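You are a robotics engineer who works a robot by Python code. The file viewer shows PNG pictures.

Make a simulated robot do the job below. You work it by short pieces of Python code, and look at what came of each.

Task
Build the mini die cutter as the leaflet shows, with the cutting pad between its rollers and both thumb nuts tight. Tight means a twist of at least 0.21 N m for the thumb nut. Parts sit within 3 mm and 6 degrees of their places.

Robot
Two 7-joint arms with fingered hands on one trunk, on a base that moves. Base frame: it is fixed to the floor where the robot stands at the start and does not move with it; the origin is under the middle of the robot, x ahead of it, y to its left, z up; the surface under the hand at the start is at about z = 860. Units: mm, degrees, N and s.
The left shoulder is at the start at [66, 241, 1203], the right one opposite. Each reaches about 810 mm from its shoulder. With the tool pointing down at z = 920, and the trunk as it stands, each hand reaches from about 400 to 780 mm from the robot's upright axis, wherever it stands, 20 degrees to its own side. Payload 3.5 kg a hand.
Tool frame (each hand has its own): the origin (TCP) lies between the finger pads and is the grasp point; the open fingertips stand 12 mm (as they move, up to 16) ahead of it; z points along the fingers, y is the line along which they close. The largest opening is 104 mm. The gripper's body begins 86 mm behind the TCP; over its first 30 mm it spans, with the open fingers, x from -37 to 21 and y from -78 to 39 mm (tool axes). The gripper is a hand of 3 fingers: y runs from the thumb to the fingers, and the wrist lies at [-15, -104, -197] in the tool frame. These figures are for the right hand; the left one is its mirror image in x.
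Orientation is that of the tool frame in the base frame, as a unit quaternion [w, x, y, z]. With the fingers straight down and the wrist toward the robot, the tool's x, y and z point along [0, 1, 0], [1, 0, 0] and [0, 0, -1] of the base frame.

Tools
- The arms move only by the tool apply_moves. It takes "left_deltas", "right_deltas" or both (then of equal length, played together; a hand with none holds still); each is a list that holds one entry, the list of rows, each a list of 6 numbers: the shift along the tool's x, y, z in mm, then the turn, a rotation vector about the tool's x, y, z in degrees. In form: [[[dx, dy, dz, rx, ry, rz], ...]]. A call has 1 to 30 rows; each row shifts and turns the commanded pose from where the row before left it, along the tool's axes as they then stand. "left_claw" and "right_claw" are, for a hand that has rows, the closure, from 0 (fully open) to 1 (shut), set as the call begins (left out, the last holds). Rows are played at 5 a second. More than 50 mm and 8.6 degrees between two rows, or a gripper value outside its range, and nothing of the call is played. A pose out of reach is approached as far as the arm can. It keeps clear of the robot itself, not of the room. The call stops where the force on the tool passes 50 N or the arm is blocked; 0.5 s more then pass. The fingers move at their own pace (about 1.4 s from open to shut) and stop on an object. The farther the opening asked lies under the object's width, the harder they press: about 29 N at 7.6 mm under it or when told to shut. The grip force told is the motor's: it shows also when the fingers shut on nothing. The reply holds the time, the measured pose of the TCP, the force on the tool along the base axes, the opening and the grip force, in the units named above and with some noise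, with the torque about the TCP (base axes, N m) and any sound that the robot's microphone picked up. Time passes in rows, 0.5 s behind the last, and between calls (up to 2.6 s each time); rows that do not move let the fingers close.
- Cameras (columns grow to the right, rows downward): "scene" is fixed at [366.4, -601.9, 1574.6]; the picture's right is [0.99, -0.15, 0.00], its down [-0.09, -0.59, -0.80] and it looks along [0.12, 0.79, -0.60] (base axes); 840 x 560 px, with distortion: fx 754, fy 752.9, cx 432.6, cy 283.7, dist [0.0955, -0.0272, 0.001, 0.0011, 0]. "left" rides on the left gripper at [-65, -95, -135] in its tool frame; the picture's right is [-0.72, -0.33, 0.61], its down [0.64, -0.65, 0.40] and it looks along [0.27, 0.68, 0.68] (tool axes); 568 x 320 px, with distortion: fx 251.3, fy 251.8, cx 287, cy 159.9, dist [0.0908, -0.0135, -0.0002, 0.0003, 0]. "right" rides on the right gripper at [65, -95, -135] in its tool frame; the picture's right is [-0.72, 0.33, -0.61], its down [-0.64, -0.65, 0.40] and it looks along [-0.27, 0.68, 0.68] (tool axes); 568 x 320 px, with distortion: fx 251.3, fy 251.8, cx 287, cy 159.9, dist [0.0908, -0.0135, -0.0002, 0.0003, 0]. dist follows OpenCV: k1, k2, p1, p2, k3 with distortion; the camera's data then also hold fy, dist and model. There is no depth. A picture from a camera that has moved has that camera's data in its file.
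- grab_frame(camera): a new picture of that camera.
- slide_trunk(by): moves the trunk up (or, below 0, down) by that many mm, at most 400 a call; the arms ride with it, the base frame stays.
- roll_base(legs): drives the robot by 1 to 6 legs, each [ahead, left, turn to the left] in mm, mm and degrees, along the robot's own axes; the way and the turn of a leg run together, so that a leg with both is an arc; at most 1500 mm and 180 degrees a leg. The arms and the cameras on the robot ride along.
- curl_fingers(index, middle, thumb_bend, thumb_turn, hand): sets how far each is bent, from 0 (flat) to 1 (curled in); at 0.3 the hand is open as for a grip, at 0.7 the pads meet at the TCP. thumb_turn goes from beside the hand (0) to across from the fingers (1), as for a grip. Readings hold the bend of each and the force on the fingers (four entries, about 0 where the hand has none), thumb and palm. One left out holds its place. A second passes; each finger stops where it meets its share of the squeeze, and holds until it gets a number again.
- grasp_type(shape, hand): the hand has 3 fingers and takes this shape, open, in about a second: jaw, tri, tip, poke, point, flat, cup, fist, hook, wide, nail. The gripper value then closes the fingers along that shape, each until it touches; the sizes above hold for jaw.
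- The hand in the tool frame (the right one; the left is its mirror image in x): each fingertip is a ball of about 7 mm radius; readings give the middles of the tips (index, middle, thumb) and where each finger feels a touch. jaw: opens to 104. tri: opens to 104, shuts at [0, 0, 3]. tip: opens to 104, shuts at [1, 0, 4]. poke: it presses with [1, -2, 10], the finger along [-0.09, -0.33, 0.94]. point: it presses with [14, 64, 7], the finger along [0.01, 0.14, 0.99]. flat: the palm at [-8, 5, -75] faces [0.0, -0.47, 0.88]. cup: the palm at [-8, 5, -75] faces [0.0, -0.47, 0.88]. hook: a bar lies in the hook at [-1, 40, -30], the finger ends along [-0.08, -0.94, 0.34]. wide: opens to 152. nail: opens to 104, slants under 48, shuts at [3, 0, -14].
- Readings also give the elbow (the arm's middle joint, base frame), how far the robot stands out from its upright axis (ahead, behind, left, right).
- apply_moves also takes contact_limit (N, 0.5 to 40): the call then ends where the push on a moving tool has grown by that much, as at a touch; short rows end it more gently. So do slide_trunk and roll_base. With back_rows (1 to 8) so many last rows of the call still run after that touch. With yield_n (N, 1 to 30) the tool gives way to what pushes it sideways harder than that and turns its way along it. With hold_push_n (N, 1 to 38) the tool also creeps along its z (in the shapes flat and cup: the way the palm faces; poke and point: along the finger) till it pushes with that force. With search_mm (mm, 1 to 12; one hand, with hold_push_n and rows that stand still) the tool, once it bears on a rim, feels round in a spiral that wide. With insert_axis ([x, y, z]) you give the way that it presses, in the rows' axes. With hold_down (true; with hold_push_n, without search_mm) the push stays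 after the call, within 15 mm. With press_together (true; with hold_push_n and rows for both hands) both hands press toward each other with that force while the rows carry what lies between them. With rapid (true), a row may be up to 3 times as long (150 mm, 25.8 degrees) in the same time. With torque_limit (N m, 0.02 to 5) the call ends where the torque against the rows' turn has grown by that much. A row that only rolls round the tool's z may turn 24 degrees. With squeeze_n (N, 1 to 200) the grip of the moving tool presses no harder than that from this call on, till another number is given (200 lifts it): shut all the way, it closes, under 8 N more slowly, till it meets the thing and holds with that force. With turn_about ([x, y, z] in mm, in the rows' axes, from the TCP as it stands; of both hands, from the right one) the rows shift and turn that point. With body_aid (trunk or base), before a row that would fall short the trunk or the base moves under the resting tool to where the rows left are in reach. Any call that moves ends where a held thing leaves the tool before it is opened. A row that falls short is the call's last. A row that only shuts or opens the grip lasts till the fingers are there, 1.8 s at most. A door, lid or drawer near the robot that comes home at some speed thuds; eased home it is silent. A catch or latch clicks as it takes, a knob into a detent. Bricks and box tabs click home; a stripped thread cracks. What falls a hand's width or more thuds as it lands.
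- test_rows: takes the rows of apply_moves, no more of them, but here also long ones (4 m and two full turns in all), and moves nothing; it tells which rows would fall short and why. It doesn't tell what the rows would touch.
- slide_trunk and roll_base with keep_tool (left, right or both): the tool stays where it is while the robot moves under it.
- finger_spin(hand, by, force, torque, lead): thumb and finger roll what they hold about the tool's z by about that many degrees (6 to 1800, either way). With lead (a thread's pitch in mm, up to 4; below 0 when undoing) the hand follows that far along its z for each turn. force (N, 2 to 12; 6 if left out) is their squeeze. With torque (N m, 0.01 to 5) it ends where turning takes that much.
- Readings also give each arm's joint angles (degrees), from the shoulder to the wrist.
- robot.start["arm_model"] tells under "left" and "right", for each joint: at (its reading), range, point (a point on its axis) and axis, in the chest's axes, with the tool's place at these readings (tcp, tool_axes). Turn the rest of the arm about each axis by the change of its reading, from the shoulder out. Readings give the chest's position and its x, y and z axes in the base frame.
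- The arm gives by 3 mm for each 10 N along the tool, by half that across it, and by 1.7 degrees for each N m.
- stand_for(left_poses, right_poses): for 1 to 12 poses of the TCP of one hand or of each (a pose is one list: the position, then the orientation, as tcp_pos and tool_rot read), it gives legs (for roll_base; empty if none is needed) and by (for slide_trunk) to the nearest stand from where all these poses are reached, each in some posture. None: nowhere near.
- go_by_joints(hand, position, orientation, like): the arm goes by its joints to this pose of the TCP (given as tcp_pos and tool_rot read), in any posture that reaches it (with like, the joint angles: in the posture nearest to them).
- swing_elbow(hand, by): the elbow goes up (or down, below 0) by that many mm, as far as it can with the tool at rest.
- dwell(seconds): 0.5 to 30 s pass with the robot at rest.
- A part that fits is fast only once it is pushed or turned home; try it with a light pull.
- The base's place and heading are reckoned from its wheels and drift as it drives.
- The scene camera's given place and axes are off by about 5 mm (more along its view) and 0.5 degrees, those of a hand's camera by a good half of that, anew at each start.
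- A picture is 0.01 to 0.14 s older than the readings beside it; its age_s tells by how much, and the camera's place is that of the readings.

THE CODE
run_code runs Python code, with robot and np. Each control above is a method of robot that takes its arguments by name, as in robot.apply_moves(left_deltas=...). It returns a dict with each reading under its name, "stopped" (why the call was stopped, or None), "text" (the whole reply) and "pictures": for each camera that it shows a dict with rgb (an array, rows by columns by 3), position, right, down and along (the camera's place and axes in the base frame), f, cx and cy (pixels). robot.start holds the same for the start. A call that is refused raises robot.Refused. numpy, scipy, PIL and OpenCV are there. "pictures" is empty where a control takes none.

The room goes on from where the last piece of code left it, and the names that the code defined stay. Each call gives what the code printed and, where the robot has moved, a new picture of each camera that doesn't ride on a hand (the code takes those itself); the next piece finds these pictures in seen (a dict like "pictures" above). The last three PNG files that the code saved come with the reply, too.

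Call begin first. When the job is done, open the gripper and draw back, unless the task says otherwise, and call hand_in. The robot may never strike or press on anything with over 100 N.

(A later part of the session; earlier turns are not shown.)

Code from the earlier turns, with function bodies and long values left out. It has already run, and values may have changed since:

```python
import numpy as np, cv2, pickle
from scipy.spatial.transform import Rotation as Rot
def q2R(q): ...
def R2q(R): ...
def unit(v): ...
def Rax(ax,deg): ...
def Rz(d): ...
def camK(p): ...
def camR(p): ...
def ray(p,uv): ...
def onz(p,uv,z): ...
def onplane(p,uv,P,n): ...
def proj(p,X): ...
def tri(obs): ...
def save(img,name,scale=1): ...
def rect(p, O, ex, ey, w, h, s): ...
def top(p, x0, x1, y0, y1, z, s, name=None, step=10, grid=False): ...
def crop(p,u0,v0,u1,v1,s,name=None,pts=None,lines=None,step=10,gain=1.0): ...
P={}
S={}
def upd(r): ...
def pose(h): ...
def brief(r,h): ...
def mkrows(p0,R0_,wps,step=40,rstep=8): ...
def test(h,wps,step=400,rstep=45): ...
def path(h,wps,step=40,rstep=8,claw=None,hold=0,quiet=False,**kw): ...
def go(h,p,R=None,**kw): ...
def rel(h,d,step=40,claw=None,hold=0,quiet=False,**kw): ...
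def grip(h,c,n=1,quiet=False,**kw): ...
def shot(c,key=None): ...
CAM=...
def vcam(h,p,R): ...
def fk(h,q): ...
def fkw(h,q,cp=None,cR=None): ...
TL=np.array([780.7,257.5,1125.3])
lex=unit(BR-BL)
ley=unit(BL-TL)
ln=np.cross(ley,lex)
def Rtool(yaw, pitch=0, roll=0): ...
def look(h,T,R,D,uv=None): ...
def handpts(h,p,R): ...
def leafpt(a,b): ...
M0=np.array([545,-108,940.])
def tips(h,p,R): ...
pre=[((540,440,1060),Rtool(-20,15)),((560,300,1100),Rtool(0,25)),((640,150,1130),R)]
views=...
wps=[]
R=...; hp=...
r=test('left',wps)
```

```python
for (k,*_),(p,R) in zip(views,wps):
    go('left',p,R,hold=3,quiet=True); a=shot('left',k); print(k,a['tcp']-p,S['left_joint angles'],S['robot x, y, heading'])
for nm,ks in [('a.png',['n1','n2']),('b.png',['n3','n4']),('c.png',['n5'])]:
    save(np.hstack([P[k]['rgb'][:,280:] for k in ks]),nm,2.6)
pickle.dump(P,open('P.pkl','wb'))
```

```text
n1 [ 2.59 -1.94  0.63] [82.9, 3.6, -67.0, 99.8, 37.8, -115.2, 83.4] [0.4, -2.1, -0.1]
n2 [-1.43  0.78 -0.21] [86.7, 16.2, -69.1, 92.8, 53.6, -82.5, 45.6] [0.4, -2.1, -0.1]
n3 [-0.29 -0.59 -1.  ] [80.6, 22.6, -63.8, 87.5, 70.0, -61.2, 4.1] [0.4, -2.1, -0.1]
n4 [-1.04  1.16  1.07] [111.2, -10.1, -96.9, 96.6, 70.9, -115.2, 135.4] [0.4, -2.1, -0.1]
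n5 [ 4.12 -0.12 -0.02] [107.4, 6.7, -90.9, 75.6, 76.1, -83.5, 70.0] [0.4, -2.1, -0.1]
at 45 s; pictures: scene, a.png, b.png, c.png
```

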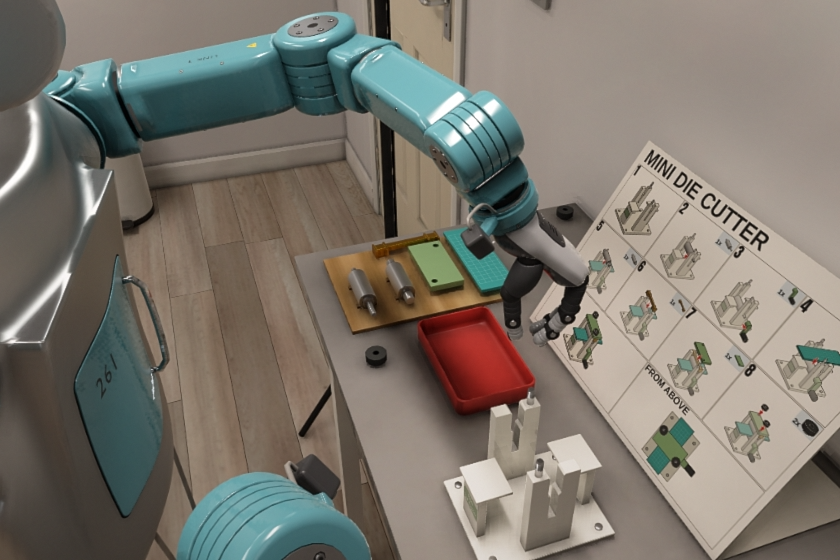

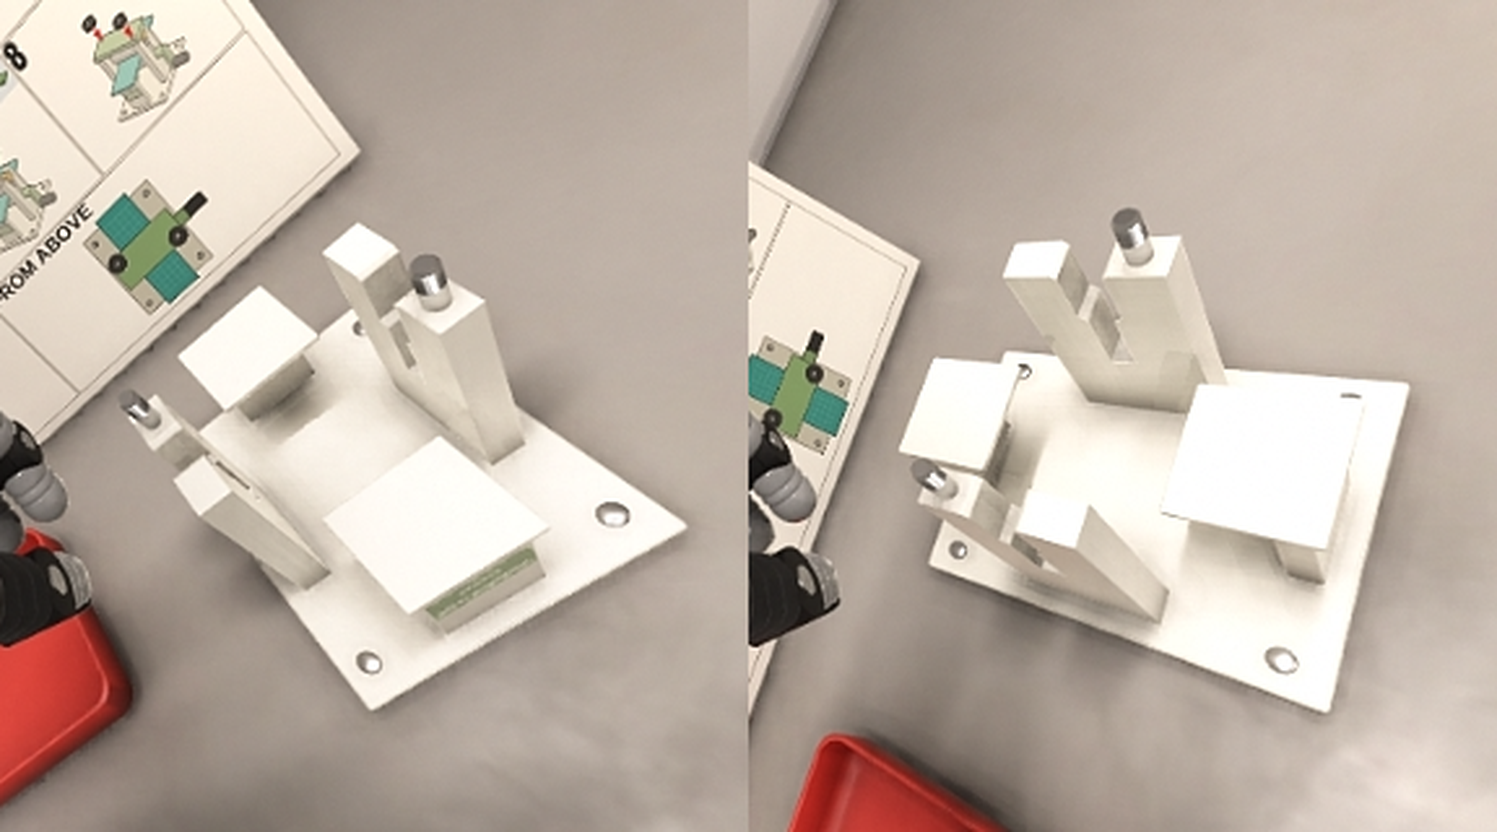

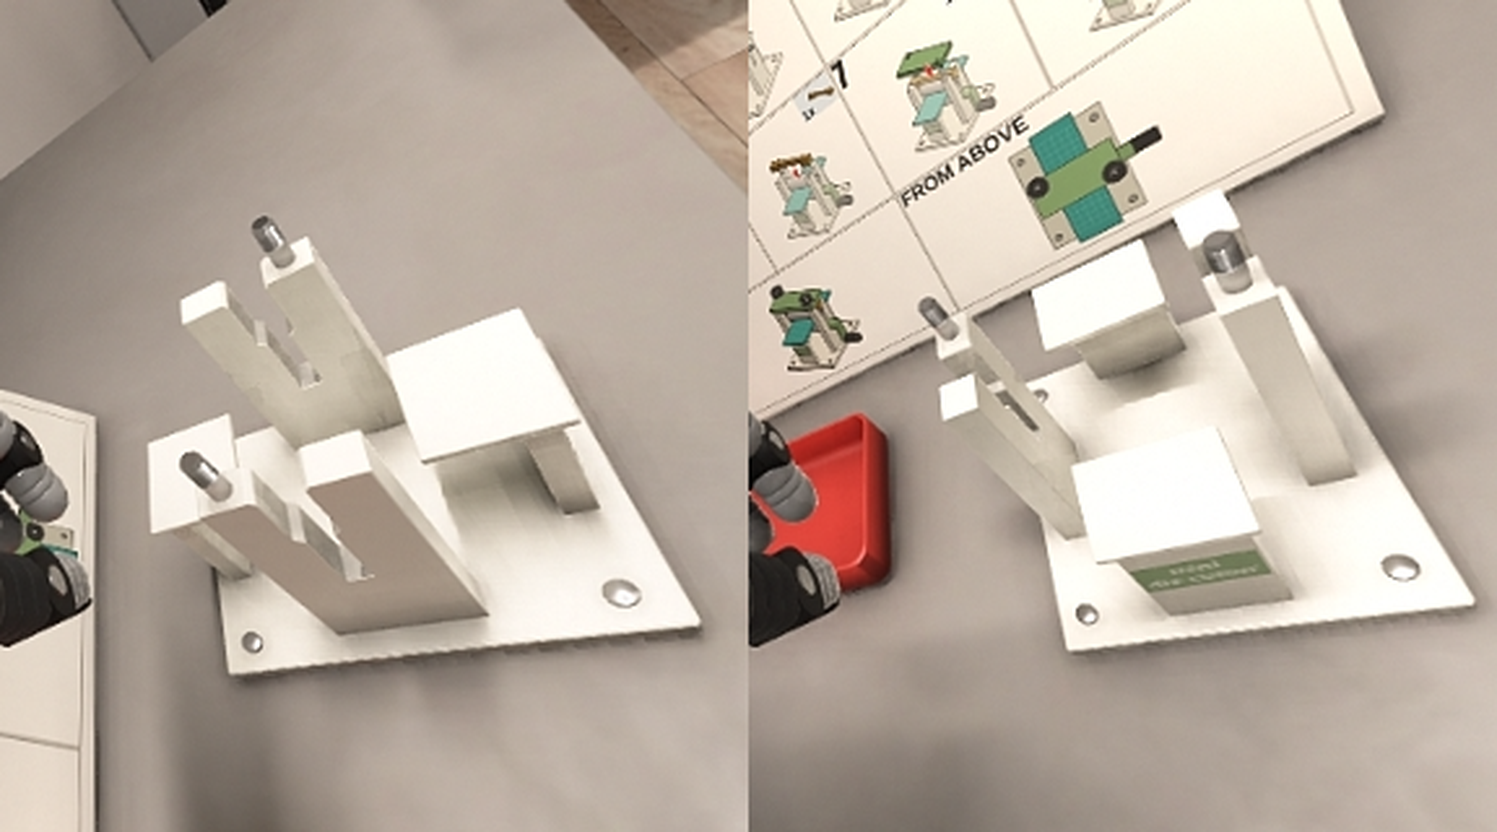

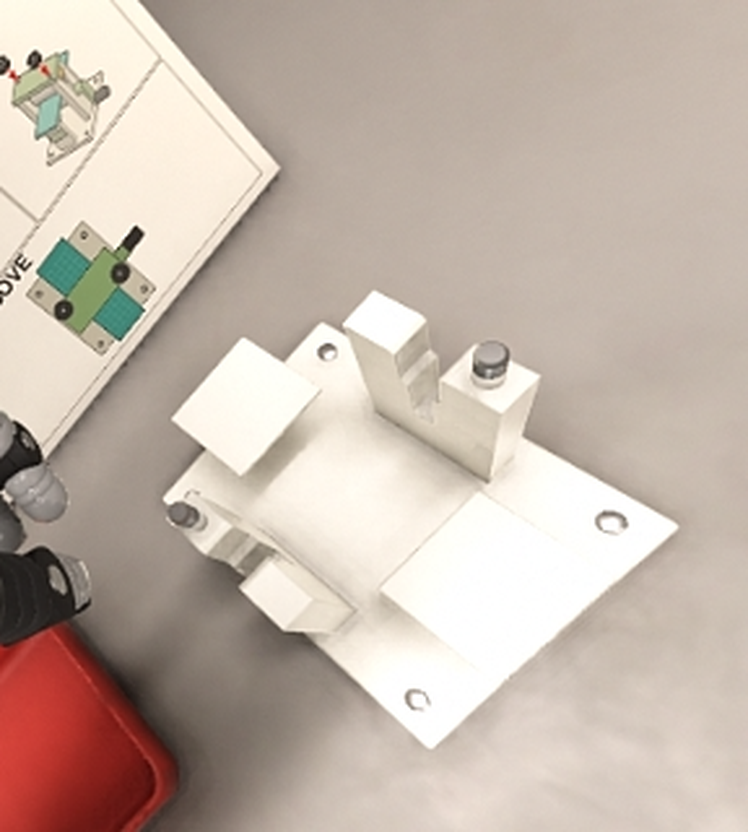

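```python
from scipy.optimize import least_squares
# names: B{F,R}{l,r}; T{F,R}{i,o}{l,r}; U{l,r}{F,R}{e(nd),s(lot)}{i,o}; G.. bottom; S{l,r}
raw={
'n1':((2.6,0,0,280),dict(BFr=(687,525),BFl=(372,710),TFir=(440,437),TFor=(548,528),TFol=(408,613),TFil=(324,519),TRil=(222,409),TRir=(319,337),TRor=(259,286),TRol=(178,356),UrReo=(359,223),UrRei=(323,253),UrRsi=(361,279),UrRso=(399,248),UrFeo=(485,299),UrFei=(443,334),UrFsi=(396,304),UlFeo=(201,516),UlFei=(236,490),UlFso=(174,479),UlFsi=(207,454),GrFei=(491,464),GrFeo=(524,443),GlFeo=(304,589),GlFei=(330,572),Sr=(427,265),Sl=(128,397))),
'n2':((2.6,748.8,0,280),dict(BFr=(1410,382),BFl=(1329,713),BRl=(929,563),BRr=(1004,352),TFir=(1199,384),TFor=(1362,395),TFol=(1327,548),TFil=(1161,512),TRor=(933,358),TRir=(1020,364),TRil=(985,470),TRol=(899,451),UrReo=(1016,243),UrRei=(1004,275),UrRsi=(1058,276),UrRso=(1068,240),UrFeo=(1181,236),UrFei=(1170,276),UrFsi=(1103,276),UlFso=(1017,531),UlFeo=(1077,546),UlFei=(1088,504),UlFsi=(1031,492),GlFeo=(1160,623),GlFei=(1168,590),Sr=(1126,216),Sl=(924,466))),
'n3':((2.6,0,0,280),dict(BFl=(700,624),BRl=(229,673),TFor=(520,308),TFol=(580,421),TFil=(422,461),TFir=(387,357),TRol=(154,533),TRor=(149,442),TRir=(229,415),UrReo=(180,299),UrRei=(182,323),UrRsi=(226,307),UrRso=(222,282),UrFeo=(308,238),UrFei=(316,264),UlFso=(307,487),UlFeo=(372,471),UlFei=(362,431),UlFsi=(300,447),UlReo=(199,518),UlRso=(253,503),UlRsi=(248,467),GlFeo=(488,615),GlReo=(338,633),Sr=(261,221),Sl=(191,458))),
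'n4':((2.6,748.8,0,280),dict(BFr=(1475,601),BFl=(1067,650),TFir=(1218,427),TFor=(1261,532),TFol=(1098,563),TFil=(1071,466),TRor=(1143,241),TRir=(1167,301),TRil=(1044,349),TRol=(1032,291),UrFeo=(1279,295),UrFei=(1220,316),GrFeo=(1355,475),GrFei=(1310,485),UlFeo=(945,423),UlFei=(979,405),UlFso=(940,388),UlFsi=(974,371))),
'n5':((2.6,0,0,280),dict(BFr=(679,526),BFl=(431,749),BRr=(322,322),BRl=(164,497),TRor=(243,337),TRir=(321,391),TRil=(241,476),TRol=(172,418),TFir=(479,492),TFil=(382,589),UrReo=(375,290),UrRei=(344,325),UrRsi=(394,354),UrRso=(427,318),UrFeo=(540,376),UrFei=(503,412),UrFsi=(441,381),UlFso=(239,590),UlFsi=(270,558),UlFei=(314,599),UlFeo=(283,631),Sr=(491,353),Sl=(180,513))),
'm2':((2,0,0,0),dict(BFr=(203,564),BRl=(218,219),BRr=(392,343),TFil=(119,336),TFir=(230,405),TFor=(141,488),TFol=(4,416),TRol=(301,206),TRor=(374,262),TRir=(330,308),TRil=(244,251),UlFeo=(46,214),UlFei=(92,244),UlFsi=(139,213),UlFso=(97,189),UlRei=(217,173),UlRsi=(181,197),UlRso=(140,171),UrRei=(381,295),UrReo=(403,313),UrRso=(380,338),UrRsi=(356,319),Sl=(184,139))),
'm3':((2,660,0,0),dict(BFl=(700,239),BFr=(740,487),BRr=(1074,406),TFol=(735,226),TFil=(868,233),TFir=(891,325),TFor=(758,334),TRil=(1010,241),TRol=(1076,245),TRor=(1099,310),UlFeo=(889,114),UlFei=(895,144),UlFsi=(946,152),UlFso=(938,121),GrFeo=(888,431),GrReo=(995,409),Sl=(1015,119),Sr=(995,291))),
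'm4':((2,0,640,0),dict(BRr=(367,1137),TFol=(182,821),TFil=(274,872),TFir=(231,927),TFor=(118,880),TRol=(450,964),TRor=(440,1022),GrFeo=(166,1055),GrReo=(287,1090),UrReo=(389,976),UrRso=(347,959),UrRei=(391,945),Sr=(314,880),Sl=(434,820))),
'm5':((2,660,640,0),dict(BFl=(677,1145),BFr=(1011,1119),TFil=(842,993),TFir=(973,1001),TFor=(968,1086),TFol=(825,1092),TRol=(870,795),TRor=(981,825),TRir=(980,887),TRil=(862,862),UlFeo=(741,909),UlFei=(802,919),UlFsi=(809,876),UlFso=(750,867),UrRei=(1040,856),UrReo=(1069,863),UrRso=(1071,895),UrRsi=(1040,889),Sl=(796,774),Sr=(1073,917))),
}
OBS={}
for k,((sc,ox,oy,u0),d) in raw.items():
    OBS[k]={n:((x-ox+0.5)/sc-0.5+u0,(y-oy+0.5)/sc-0.5) for n,(x,y) in d.items()}
OBS['s0']={n:(x/5.5+430,y/5.5+380) for n,(x,y) in dict(BFl=(73,556),BRr=(1015,838),TFol=(161,480),TFil=(353,425),TFir=(453,617),TFor=(258,673),TRil=(642,346),TRol=(821,295),TRor=(943,469),UlFeo=(331,149),UlFei=(358,202),UlFsi=(446,182),UlFso=(413,129),UlRsi=(521,165),UlRei=(605,139),UrFei=(529,501),UrFeo=(565,564),UrFso=(657,541),UrRso=(738,518),UrReo=(827,490),GrFeo=(522,941),GrReo=(765,864)).items()}
OBS['m1']={n:(x/5.5+20,y/5.5+60) for n,(x,y) in dict(BFl=(35,628),BFr=(610,948),BRr=(978,522),TFol=(266,610),TFil=(453,465),TFir=(665,608),TFor=(515,754),TRil=(673,302),TRol=(787,212),TRor=(945,339),TRir=(848,431),UlFeo=(350,230),UlFei=(428,285),UlFso=(432,180),UlRsi=(568,198),UlRei=(640,149),UlRso=(498,146),UrRei=(957,393),UrReo=(1008,434),UrRso=(957,488),UrRsi=(905,447)).items()}
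pn=['x0','y0','yaw','zb','Ba','Bb','zt','ta0','ta1','tb','zu','ua0','ua1','ub0','ub1','sa','sb','zs']
p0=[546,-96,10,868,76,62,940,28,75,27,985,8,27,38,55,17,46,1001]
def mloc(n,m):
    sg={'F':-1,'R':1,'l':1,'r':-1}
    if n[0]=='B': return [sg[n[1]]*m['Ba'],sg[n[2]]*m['Bb'],m['zb']]
    if n[0]=='T': return [sg[n[1]]*(m['ta0'] if n[2]=='i' else m['ta1']),sg[n[3]]*m['tb'],m['zt']]
    if n[0] in 'UG': return [sg[n[2]]*(m['ua0'] if n[3]=='s' else m['ua1']),sg[n[1]]*(m['ub0'] if n[4]=='i' else m['ub1']),m['zu'] if n[0]=='U' else m['zb']]
    if n[0]=='S': return [sg[n[1]]*m['sa'],sg[n[1]]*m['sb'],m['zs']]
def m2w(X,m): return np.array(X,float)@Rz(m['yaw']).T+[m['x0'],m['y0'],0]
def adj(p,c):
    q=dict(p); Rc=camR(p); q['position']=p['position']+Rc.T@np.array(c[:3])
    q['right'],q['down'],q['along']=Rot.from_rotvec(np.radians(c[3:6])).as_matrix()@Rc
    return q
keys=list(OBS); ci={'n':0,'m':1,'s':2}
def res(x,det=False):
    m=dict(zip(pn,x[:18])); C=x[18:36].reshape(3,6); E=x[36:].reshape(-1,6); out=[]
    for i,k in enumerate(keys):
        q=adj(P[k],C[ci[k[0]]]+E[i]); X=m2w([mloc(n,m) for n in OBS[k]],m)
        e=proj(q,X)-np.array(list(OBS[k].values())); out.append(e.ravel()/0.4)
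        if det: print(k,'rms',e.std().round(2),'max',np.abs(e).max().round(2),list(OBS[k])[np.abs(e).max(1).argmax()],E[i])
    out.append((C/np.array([[2.5]*3+[.3]*3]*2+[[5,5,8]+[.5]*3])).ravel()); out.append((E/np.array([.3]*3+[.06]*3)).ravel())
    return np.concatenate(out)
sol=least_squares(res,np.r_[p0,np.zeros(18+6*len(keys))],loss='soft_l1',f_scale=2)
res(sol.x,True); sd=np.sqrt(np.diag(np.linalg.inv(sol.jac.T@sol.jac)))
MM=dict(zip(pn,sol.x[:18])); print({k:(round(v,2),round(s_,2)) for (k,v),s_ in zip(MM.items(),sd)})
CC=sol.x[18:36].reshape(3,6); print(CC); print(sd[18:36].reshape(3,6))
```

```text
n1 rms 0.48 max 1.43 TRil [-0.27  0.02  0.06  0.03 -0.03  0.04]
n2 rms 0.64 max 1.86 TFor [ 0.42  0.56 -0.18  0.02 -0.1  -0.09]
n3 rms 0.56 max 1.18 UrRsi [-0.41 -0.05 -0.04  0.02  0.06  0.09]
n4 rms 0.55 max 0.99 UlFeo [ 0.34 -0.27  0.02 -0.02 -0.05 -0.01]
n5 rms 0.43 max 1.22 BRl [-0.07 -0.12  0.13 -0.04  0.1  -0.03]
m2 rms 0.84 max 2.21 UlFsi [-0.01  0.03  0.17 -0.07 -0.03 -0.03]
m3 rms 0.7 max 2.08 UlFso [-0.13  0.15 -0.13  0.07  0.02  0.01]
m4 rms 1.28 max 4.14 UrRei [ 0.31 -0.58 -0.38 -0.07  0.11 -0.03]
m5 rms 0.52 max 1.33 UlFeo [-0.24  0.39  0.24  0.08 -0.02  0.04]
s0 rms 0.37 max 0.82 TFor [-0.   -0.01 -0.    0.    0.    0.  ]
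m1 rms 0.44 max 0.79 UrRso [ 0.07 -0.06  0.06 -0.01 -0.03  0.01]
{'x0': (np.float64(545.13), np.float64(0.29)), 'y0': (np.float64(-91.61), np.float64(0.29)), 'yaw': (np.float64(11.07), np.float64(0.16)), 'zb': (np.float64(866.2), np.float64(1.23)), 'Ba': (np.float64(75.99), np.float64(0.33)), 'Bb': (np.float64(61.68), np.float64(0.28)), 'zt': (np.float64(931.71), np.float64(1.11)), 'ta0': (np.float64(31.67), np.float64(0.15)), 'ta1': (np.float64(71.93), np.float64(0.31)), 'tb': (np.float64(23.63), np.float64(0.11)), 'zu': (np.float64(978.16), np.float64(1.08)), 'ua0': (np.float64(8.06), np.float64(0.08)), 'ua1': (np.float64(25.85), np.float64(0.12)), 'ub0': (np.float64(38.24), np.float64(0.17)), 'ub1': (np.float64(52.24), np.float64(0.23)), 'sa': (np.float64(16.83), np.float64(0.12)), 'sb': (np.float64(45.16), np.float64(0.22)), 'zs': (np.float64(999.0), np.float64(1.09))}
[[-0.84  1.02 -0.73  0.29 -0.68  0.07]
 [-0.82  0.96 -0.36  0.1   0.6  -0.01]
 [-1.23 -2.6  -2.38  0.1   0.08  0.02]]
[[0.87 0.69 1.18 0.12 0.09 0.12]
 [1.02 0.71 1.17 0.13 0.1  0.12]
 [2.22 2.34 3.55 0.16 0.17 0.14]]
at 45 s; pictures: none, as the robot has not moved
```

```python
def res(x,det=False,sE=(1.0,0.3)):
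    m=dict(zip(pn,x[:18])); C=x[18:36].reshape(3,6); E=x[36:].reshape(-1,6); out=[]
    for i,k in enumerate(keys):
        q=adj(P[k],C[ci[k[0]]]+E[i]); X=m2w([mloc(n,m) for n in OBS[k]],m)
        e=proj(q,X)-np.array(list(OBS[k].values())); out.append(e.ravel()/0.4)
        if det:
            print(k,'rms',e.std().round(2),'max',np.abs(e).max().round(2),E[i])
            if det>1: print('   ',{n:tuple(np.round(a,1).tolist()) for n,a in zip(OBS[k],e) if np.abs(a).max()>0.7})
    out.append((C/np.array([[2.5]*3+[.3]*3]*2+[[5,5,8]+[.5]*3])).ravel()); out.append((E/np.array([sE[0]]*3+[sE[1]]*3)).ravel())
    return np.concatenate(out)
sol2=least_squares(res,sol.x,loss='soft_l1',f_scale=2)
res(sol2.x,2); print({k:round(float(v),2) for k,v in zip(pn,sol2.x)}); print(sol2.x[18:36].reshape(3,6))
for k in ['n1','n2','n3','n4','n5','m1','m2','m3','m4','m5']:
    p=P[k]; print(k,p['R'].T@(p['position']-p['tcp']),p['age_s'], (camR(p)@p['R'])[2]*100)
```

```text
n1 rms 0.46 max 1.36 [-0.84  0.17  0.29  0.1  -0.28  0.1 ]
    {'BFl': (-0.8, -0.2), 'TFor': (0.8, -0.7), 'TRil': (1.4, 0.1), 'UrRei': (0.8, 0.1), 'UrFeo': (0.4, 0.8), 'UlFei': (-1.0, 0.2), 'UlFsi': (-1.0, 0.1)}
n2 rms 0.63 max 1.76 [ 0.32  0.78 -0.05 -0.03 -0.2  -0.1 ]
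    {'BRl': (-0.8, 0.1), 'TFir': (0.7, 0.0), 'TFor': (1.5, 1.8), 'TRir': (-0.1, 1.0), 'TRil': (-0.9, -0.2), 'UrRsi': (-1.4, -0.0), 'UrFei': (-1.0, -0.4), 'UlFeo': (-0.1, 0.8), 'UlFei': (1.1, -0.4), 'UlFsi': (-0.4, -1.4), 'Sl': (-0.3, 0.9)}
n3 rms 0.54 max 1.2 [-0.55 -0.02 -0.09  0.08  0.03  0.23]
    {'BRl': (-0.8, -0.2), 'TFol': (-0.3, -0.8), 'TRol': (-0.7, -0.2), 'UrReo': (1.0, 0.4), 'UrRei': (0.9, 0.1), 'UrRsi': (-0.2, -1.2), 'UrFei': (-0.5, -1.0), 'UlFsi': (-0.6, 1.1), 'GlReo': (0.3, 0.9), 'Sr': (0.2, 1.1), 'Sl': (0.2, 0.8)}
n4 rms 0.53 max 1.11 [ 0.48 -0.6  -0.18  0.14 -0.16 -0.13]
    {'TFir': (-0.7, -0.4), 'TFil': (0.9, 0.5), 'TRor': (-1.0, -0.6), 'TRir': (-0.8, 0.3), 'TRil': (0.8, 0.5), 'GrFeo': (0.8, 0.3), 'UlFeo': (-0.2, -0.8), 'UlFei': (-0.2, 1.1), 'UlFso': (0.5, -0.7)}
n5 rms 0.4 max 1.0 [ 0.56 -0.19 -0.02 -0.01  0.15 -0.06]
    {'BRl': (-1.0, 0.5), 'TRir': (-0.0, -0.8), 'TFil': (-0.9, -0.2)}
m2 rms 0.81 max 2.12 [-0.27  1.66  0.33 -0.29 -0.02 -0.18]
    {'BFr': (1.1, 0.3), 'BRl': (1.2, -0.5), 'TFil': (-0.8, -0.2), 'TFir': (0.6, -1.1), 'TFol': (-1.7, 0.3), 'TRor': (0.3, 0.8), 'TRil': (-0.6, -1.8), 'UlFsi': (0.9, 2.1), 'UlFso': (1.0, 0.2), 'UlRei': (0.0, 0.8), 'UlRsi': (-0.7, -0.7), 'UlRso': (0.7, -1.1), 'UrRei': (-1.8, -0.3), 'UrRsi': (-1.2, 0.3), 'Sl': (1.0, -0.5)}
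m3 rms 0.69 max 2.01 [-0.47 -0.22 -0.62  0.23  0.07  0.07]
    {'BFl': (0.4, -1.1), 'BFr': (1.0, -0.7), 'BRr': (1.2, 0.5), 'TFil': (-0.7, 0.3), 'UlFei': (1.3, -1.0), 'UlFsi': (-0.1, -0.8), 'UlFso': (-0.4, 2.0), 'GrFeo': (-0.9, 0.9)}
m4 rms 1.21 max 4.29 [ 1.89 -0.74 -0.64 -0.    0.61  0.  ]
    {'TFir': (0.4, 1.0), 'TRor': (-1.6, -0.0), 'GrReo': (-2.5, 0.8), 'UrRso': (0.5, -1.5), 'UrRei': (2.6, 4.3), 'Sl': (0.1, -0.7)}
m5 rms 0.5 max 1.49 [-0.78  0.07  0.81  0.18 -0.08  0.07]
    {'TFil': (-0.0, -0.7), 'UlFeo': (-1.0, 1.5), 'UlFei': (-0.3, 0.8), 'UlFso': (0.5, -1.2)}
s0 rms 0.37 max 0.82 [-0.05 -0.1  -0.04  0.05  0.02 -0.  ]
    {'TFor': (-0.8, 0.2), 'UlRsi': (-0.1, -0.8)}
m1 rms 0.43 max 0.79 [-0.07 -0.24  0.13  0.05  0.    0.06]
    {'TFil': (-0.5, 0.8), 'UlRsi': (0.6, -0.8), 'UlRso': (0.7, -0.7), 'UrRso': (0.8, -0.6)}
{'x0': 544.98, 'y0': -92.38, 'yaw': 11.06, 'zb': 864.83, 'Ba': 76.04, 'Bb': 61.74, 'zt': 930.63, 'ta0': 31.67, 'ta1': 71.96, 'tb': 23.63, 'zu': 977.21, 'ua0': 8.07, 'ua1': 25.87, 'ub0': 38.23, 'ub1': 52.25, 'sa': 16.78, 'sb': 45.07, 'zs': 998.2}
[[ 0.12  0.7  -0.27  0.3  -0.63  0.03]
 [-0.92  1.24  0.01  0.17  0.54  0.03]
 [-1.27 -2.55 -2.75  0.14  0.06 -0.  ]]
n1 [ -64.55  -96.29 -135.53] 0.025 [26.97 68.26 67.92]
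n2 [ -66.08  -94.23 -135.4 ] 0.017 [27.03 68.43 67.72]
n3 [ -65.47  -94.94 -135.05] 0.024 [26.89 68.25 67.96]
n4 [ -65.52  -95.94 -135.48] 0.024 [27.1  68.49 67.64]
n5 [ -66.8   -96.72 -135.66] 0.016 [26.77 68.43 67.83]
m1 [  64.64  -94.75 -134.5 ] 0.043 [-27.05  68.4   67.75]
m2 [  64.04  -93.   -132.94] 0.026 [-26.84  68.22  68.01]
m3 [  64.57  -94.83 -133.41] 0.018 [-26.85  68.58  67.65]
m4 [  63.82  -94.56 -134.35] 0.047 [-26.79  68.44  67.81]
m5 [  63.84  -92.77 -133.66] 0.029 [-26.96  68.31  67.87]
at 45 s; pictures: none, as the robot has not moved
```

```python
lib4=r'''
from scipy.ndimage import map_coordinates, gaussian_filter
from scipy.optimize import least_squares
def boxedges(lo,hi):
    E=[]
    for ax in range(3):
        o=[i for i in range(3) if i!=ax]
        for a in (lo,hi):
            for b in (lo,hi):
                A=np.zeros(3);A[o[0]]=a[o[0]];A[o[1]]=b[o[1]];B=A.copy();A[ax]=lo[ax];B[ax]=hi[ax];E.append((A,B))
    return E
def hidden(X,c,boxes,eps=0.25):
    D=c-X; hid=np.zeros(len(X),bool)
    for lo,hi in boxes:
        lo=np.minimum(lo,hi)+eps if 0 else np.array(lo,float); hi=np.array(hi,float)
        l=np.minimum(lo,hi)+eps;h=np.maximum(lo,hi)-eps
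        with np.errstate(divide='ignore',invalid='ignore'):
            t1=(l-X)/D;t2=(h-X)/D
        tn=np.nanmax(np.minimum(t1,t2),1);tf=np.nanmin(np.maximum(t1,t2),1)
        hid|=(tn<tf)&(tf>0)&(tn<1)
    return hid
def edgefind(p,uv,nrm,rng=2.0,thr=6):
    img=p['rgb'].astype(float); s=np.arange(-rng-1,rng+1.01,0.25); tg=np.stack([-nrm[:,1],nrm[:,0]],1)
    prof=0
    for t in(-1,0,1):
        q=uv[:,None,:]+s[None,:,None]*nrm[:,None,:]+t*tg[:,None,:]
        prof=prof+np.stack([map_coordinates(img[:,:,c],[q[...,1],q[...,0]],order=1,mode='nearest') for c in range(3)],-1)/3
    g=np.linalg.norm(prof[:,4:]-prof[:,:-4],axis=-1)/np.sqrt(3); sg=s[2:-2]
    j=(g*np.exp(-0.5*(sg/(1.5*rng))**2)).argmax(1); ok=(j>1)&(j<len(sg)-2); j=np.clip(j,2,len(sg)-3); i=np.arange(len(uv))
    w=np.stack([np.maximum(g[i,j+d]-0.6*g[i,j],0) for d in(-2,-1,0,1,2)],1)
    off=sg[j]+0.25*(w@np.array([-2,-1,0,1,2.]))/np.maximum(w.sum(1),1e-6)
    H,W=img.shape[:2]
    ok&=(g[i,j]>thr)&(uv[:,0]>4)&(uv[:,0]<W-5)&(uv[:,1]>4)&(uv[:,1]<H-5)
    return uv+off[:,None]*nrm,ok,g[i,j]
def adj(p,c):
    q=dict(p); Rc=camR(p); q['position']=p['position']+Rc.T@np.array(c[:3])
    q['right'],q['down'],q['along']=Rot.from_rotvec(np.radians(c[3:6])).as_matrix()@Rc
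    return q
'''
open('lib4.py','w').write(lib4); exec(lib4)
def mboxes(m):
    B=[(np.array([-m['Ba'],-m['Bb'],m['zb']-7]),np.array([m['Ba'],m['Bb'],m['zb']]))]
    for s in(-1,1):
        B.append((np.array([s*m['ta0'],-m['tb'],m['zt']-3]),np.array([s*m['ta1'],m['tb'],m['zt']])))
        B.append((np.array([s*(m['ta1']-14),-m['tb']+3,m['zb']]),np.array([s*(m['ta1']-2),m['tb']-3,m['zt']-3])))
        B.append((np.array([-m['ua1'],s*m['ub0'],m['zb']]),np.array([m['ua1'],s*m['ub1'],m['zu']-25])))
        B.append((np.array([s*m['sa']-4.5,s*m['sb']-4.5,m['zu']]),np.array([s*m['sa']+4.5,s*m['sb']+4.5,m['zs']])))
        for t in(-1,1): B.append((np.array([t*m['ua0'],s*m['ub0'],m['zu']-40]),np.array([t*m['ua1'],s*m['ub1'],m['zu']])))
    return B
def medges(m):
    E=[]
    def loop(ns):
        for i in range(len(ns)): E.append((mloc(ns[i],m),mloc(ns[(i+1)%len(ns)],m)))
    loop(['BFl','BFr','BRr','BRl'])
    for f in 'FR':
        loop(['T'+f+x for x in('il','ir','or','ol')])
        for s in 'lr':
            loop(['U'+s+f+x for x in('ei','eo','so','si')])
            for x in('ei','eo'): E.append((mloc('U'+s+f+x,m),mloc('G'+s+f+x,m)))
            E.append((mloc('G'+s+f+'ei',m),mloc('G'+s+f+'eo',m)))
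            for x in('si','so'):
                a=np.array(mloc('U'+s+f+x,m));E.append((a,a-[0,0,18]))
    for s in 'lr':
        for x in('ei','eo'): E.append((mloc('G'+s+'F'+x,m),mloc('G'+s+'R'+x,m)))
    return np.array(E,float)
def w2m(X,m): return (np.array(X,float)-[m['x0'],m['y0'],0])@Rz(m['yaw'])
x=sol2.x.copy()
for it,rng in enumerate([2,1.5,1.5]):
    m=dict(zip(pn,x[:18])); C=x[18:36].reshape(3,6); E_=x[36:].reshape(-1,6); E=medges(m); DAT={}
    ei=[];tt=[]
    for i,(A,B) in enumerate(E):
        L=np.linalg.norm(A-B); n=max(3,int(L/(3 if L<30 else 7))); t=np.linspace(2.5/L,1-2.5/L,n); ei+=[i]*n; tt+=list(t)
    ei=np.array(ei);tt=np.array(tt)[:,None]
    X=E[ei,0]*(1-tt)+E[ei,1]*tt; Dv=E[ei,1]-E[ei,0]; Dv/=np.linalg.norm(Dv,axis=1)[:,None]
    for i,k in enumerate(keys):
        q=adj(P[k],C[ci[k[0]]]+E_[i]); uv=proj(q,m2w(X,m)); d=proj(q,m2w(X+Dv,m))-uv; ln_=np.linalg.norm(d,axis=1); d/=ln_[:,None]; nr=np.stack([-d[:,1],d[:,0]],1)
        e,ok,g=edgefind(q,uv,nr,rng); ok&=~hidden(X,w2m(q['position'],m),mboxes(m))&(ln_>0.3)
        DAT[k]=(ok,e[ok],nr[ok])
    def res2(x,det=False,sE=(0.5,0.12)):
        m=dict(zip(pn,x[:18])); C=x[18:36].reshape(3,6); E_=x[36:].reshape(-1,6); out=[]; E=medges(m); X=m2w(E[ei,0]*(1-tt)+E[ei,1]*tt,m)
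        for i,k in enumerate(keys):
            q=adj(P[k],C[ci[k[0]]]+E_[i]); ok,e,nr=DAT[k]; r=((proj(q,X[ok])-e)*nr).sum(1); out.append(r/0.5)
            ss=[n for n in OBS[k] if n[0]=='S']
            if ss: out.append((proj(q,m2w([mloc(n,m) for n in ss],m))-np.array([OBS[k][n] for n in ss])).ravel()/0.8)
            if det: print(k,ok.sum(),'med',np.median(np.abs(r)).round(2),'rms',r.std().round(2),E_[i])
        out.append((C/np.array([[2.5]*3+[.3]*3]*2+[[5,5,8]+[.5]*3])).ravel()); out.append((E_/np.array([sE[0]]*3+[sE[1]]*3)).ravel())
        return np.concatenate(out)
    s3=least_squares(res2,x,loss='soft_l1',f_scale=1); x=s3.x
res2(x,True); MM={k:float(v) for k,v in zip(pn,x)}; print({k:round(v,2) for k,v in MM.items()}); CC=x[18:36].reshape(3,6); print(CC)
EE=dict(zip(keys,x[36:].reshape(-1,6)))
for i in range(5):
    r=upd(robot.dwell(seconds=0.5)); a=shot('left'); print(r['left_tcp_pos'],r['left_tool_rot'],a['position'],a['along'],r['left_ft_force'])
```

```text
n1 294 med 0.15 rms 0.37 [-0.11 -0.14  0.06  0.04 -0.04  0.04]
n2 289 med 0.2 rms 0.41 [ 0.25  0.41 -0.9   0.03 -0.05 -0.07]
n3 280 med 0.16 rms 0.38 [-0.4   0.14  0.   -0.    0.08  0.11]
n4 282 med 0.15 rms 0.35 [ 0.57 -0.31  0.   -0.   -0.07 -0.02]
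n5 229 med 0.18 rms 0.43 [-0.17 -0.04  0.44 -0.02  0.04 -0.04]
m2 250 med 0.19 rms 0.39 [ 0.54  0.06 -0.02 -0.06 -0.01  0.  ]
m3 275 med 0.19 rms 0.35 [ 0.05  0.55 -0.38  0.03  0.04  0.03]
m4 253 med 0.22 rms 0.31 [-0.8  -0.5   0.16 -0.02  0.04 -0.15]
m5 295 med 0.22 rms 0.38 [-0.    0.28  0.06  0.09 -0.04  0.02]
s0 257 med 0.14 rms 0.27 [-0.01 -0.04 -0.    0.02  0.    0.01]
m1 285 med 0.2 rms 0.38 [-0.05 -0.46  0.1   0.    0.01  0.09]
{'x0': 545.24, 'y0': -91.75, 'yaw': 11.12, 'zb': 865.11, 'Ba': 76.19, 'Bb': 62.13, 'zt': 932.29, 'ta0': 31.21, 'ta1': 72.18, 'tb': 23.91, 'zu': 978.53, 'ua0': 7.42, 'ua1': 25.96, 'ub0': 38.11, 'ub1': 52.23, 'sa': 16.92, 'sb': 45.09, 'zs': 999.16}
[[ 0.25  0.34 -0.96  0.37 -0.47  0.04]
 [-1.92 -0.61 -0.57  0.3   0.34  0.18]
 [-1.44 -5.94 -0.91  0.34  0.06  0.1 ]]
[552.6, -17.6, 1060.4] [-0.069, 0.703, 0.704, -0.074] [ 485.4  -83.7 1213.2] [ 0.53  0.26 -0.8 ] [0.4, -0.2, 0.0]
[552.5, -17.5, 1060.4] [-0.069, 0.703, 0.704, -0.074] [ 485.4  -83.7 1213.2] [ 0.53  0.26 -0.8 ] [0.3, -0.6, -1.6]
[552.5, -17.6, 1060.4] [-0.069, 0.703, 0.704, -0.074] [ 485.3  -83.8 1213.2] [ 0.53  0.26 -0.8 ] [-0.4, -0.8, 0.4]
[552.5, -17.6, 1060.4] [-0.069, 0.703, 0.704, -0.074] [ 485.3  -83.8 1213.2] [ 0.53  0.26 -0.8 ] [-0.6, 0.2, 0.1]
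[552.5, -17.6, 1060.4] [-0.069, 0.703, 0.704, -0.074] [ 485.3  -83.8 1213.2] [ 0.53  0.26 -0.8 ] [-0.4, 0.6, -0.5]
at 47 s; pictures: scene
```

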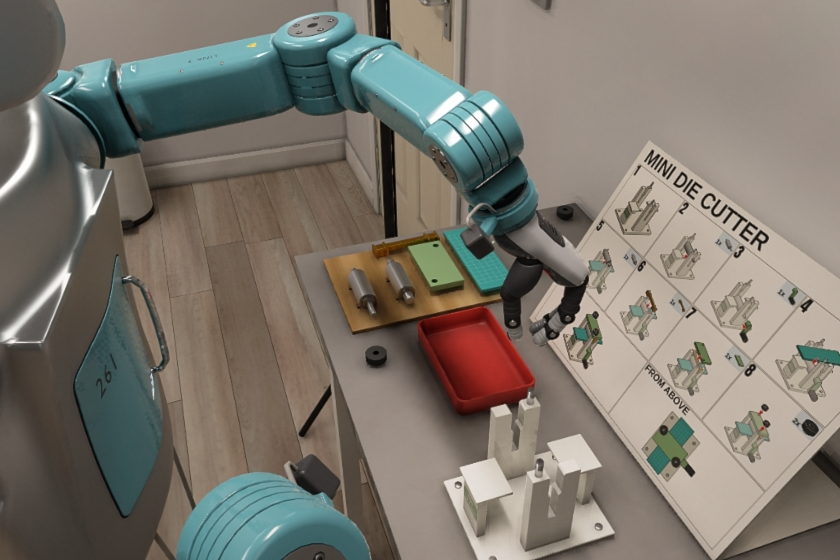

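```python
CAL={'left':CC[0].copy(),'right':CC[1].copy(),'scene':CC[2].copy()}
for h,ks in [('left',['n1','n2','n3','n4','n5','p1','p2','p3','p4','p5','p6','L1','L2','L3']),('right',['m1','m2','m3','m4','m5'])]:
    Ms=[camR(P[k])@P[k]['R'] for k in ks]; u,_,vt=np.linalg.svd(np.mean(Ms,0)); CAM[h]=(CAM[h][0],u@vt)
    print(h,np.mean([P[k]['R'].T@(P[k]['position']-P[k]['tcp']) for k in ks],0),np.std([P[k]['R'].T@(P[k]['position']-P[k]['tcp']) for k in ks],0))
def which(k): return 'scene' if k[0]=='s' else ('right' if k[0] in 'mr' else 'left')
Q={k:adj(P[k],CAL[which(k)]+EE.get(k,0)) for k in P}
def snap(c,key=None):
    p=robot.grab_frame(camera=c)['pictures'][c]
    if c!='scene':
        cc,M=CAM[c]; p['R']=camR(p).T@M; p['tcp']=p['position']-p['R']@cc
    q=adj(p,CAL[c])
    if key: P[key]=p; Q[key]=q
    return q
ea=Rz(MM['yaw'])[:,0]; eb=Rz(MM['yaw'])[:,1]; ez=np.array([0,0,1.])
def W(a,b,z): return m2w([a,b,z],MM)
def mview(q,plane,val,r0,r1,s=8,step=10,gain=1.0):
    # plane 'b': horizontal axis a (rightwards), vertical z ; 'a': horizontal -b ; 'z': top view (up a, left b)
    if plane=='b': O=W(r0[0],val,r1[1]);ex=ea;ey=-ez;f=lambda t:t-r0[0]
    if plane=='a': O=W(val,r0[1],r1[1]);ex=-eb;ey=-ez;f=lambda t:r0[1]-t
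    if plane=='z': O=W(r1[1],r0[1],val);ex=-eb;ey=-ea;f=lambda t:r0[1]-t
    im=rect(q,O,ex,ey,r0[1]-r0[0],r1[1]-r1[0],s)
    if gain!=1: im=np.clip(255*(im/255.)**(1/gain),0,255).astype(np.uint8)
    im=im.copy()
    for t in range(int(np.ceil(r0[0]/step))*step,int(r0[1])+1,step):
        u=int(f(t)*s); cv2.line(im,(u,0),(u,8),(255,0,255),1); cv2.putText(im,str(t),(u-10,20),0,0.4,(255,0,255),1)
    for t in range(int(np.ceil(r1[0]/step))*step,int(r1[1])+1,step):
        v=int((r1[1]-t)*s); cv2.line(im,(0,v),(8,v),(255,0,255),1); cv2.putText(im,str(t),(10,v+4),0,0.4,(255,0,255),1)
    return im
ims=[mview(Q[k],'b',b,(-22,22),(905,1005),8,5,0.5) for k,b in [('m4',-52.2),('n3',52.2),('n3',-38.1),('s0',-52.2)]]
save(np.hstack(ims),'a.png')
print(w2m([[405,305,0],[465,320,0],[490,440,0],[525,355,0],[600,375,0]],MM))
ims=[mview(Q[k],'z',880,(340,500),(-90,40),5,10) for k in ['p1','p2']]; ims2=[mview(Q[k],'z',880,(340,500),(-90,40),5,10) for k in ['p3','s0']]
save(np.vstack([np.hstack(ims),np.hstack(ims2)]),'b.png')
```

```text
left [ -65.43  -95.07 -135.34] [0.65 0.94 0.64]
right [  64.18  -93.98 -133.77] [0.36 0.9  0.58]
[[-61.11 416.35   0.  ]
 [  0.66 419.5    0.  ]
 [ 48.32 532.43   0.  ]
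 [ 66.28 442.27   0.  ]
 [143.73 447.44   0.  ]]
at 47 s; pictures: a.png, b.png
```

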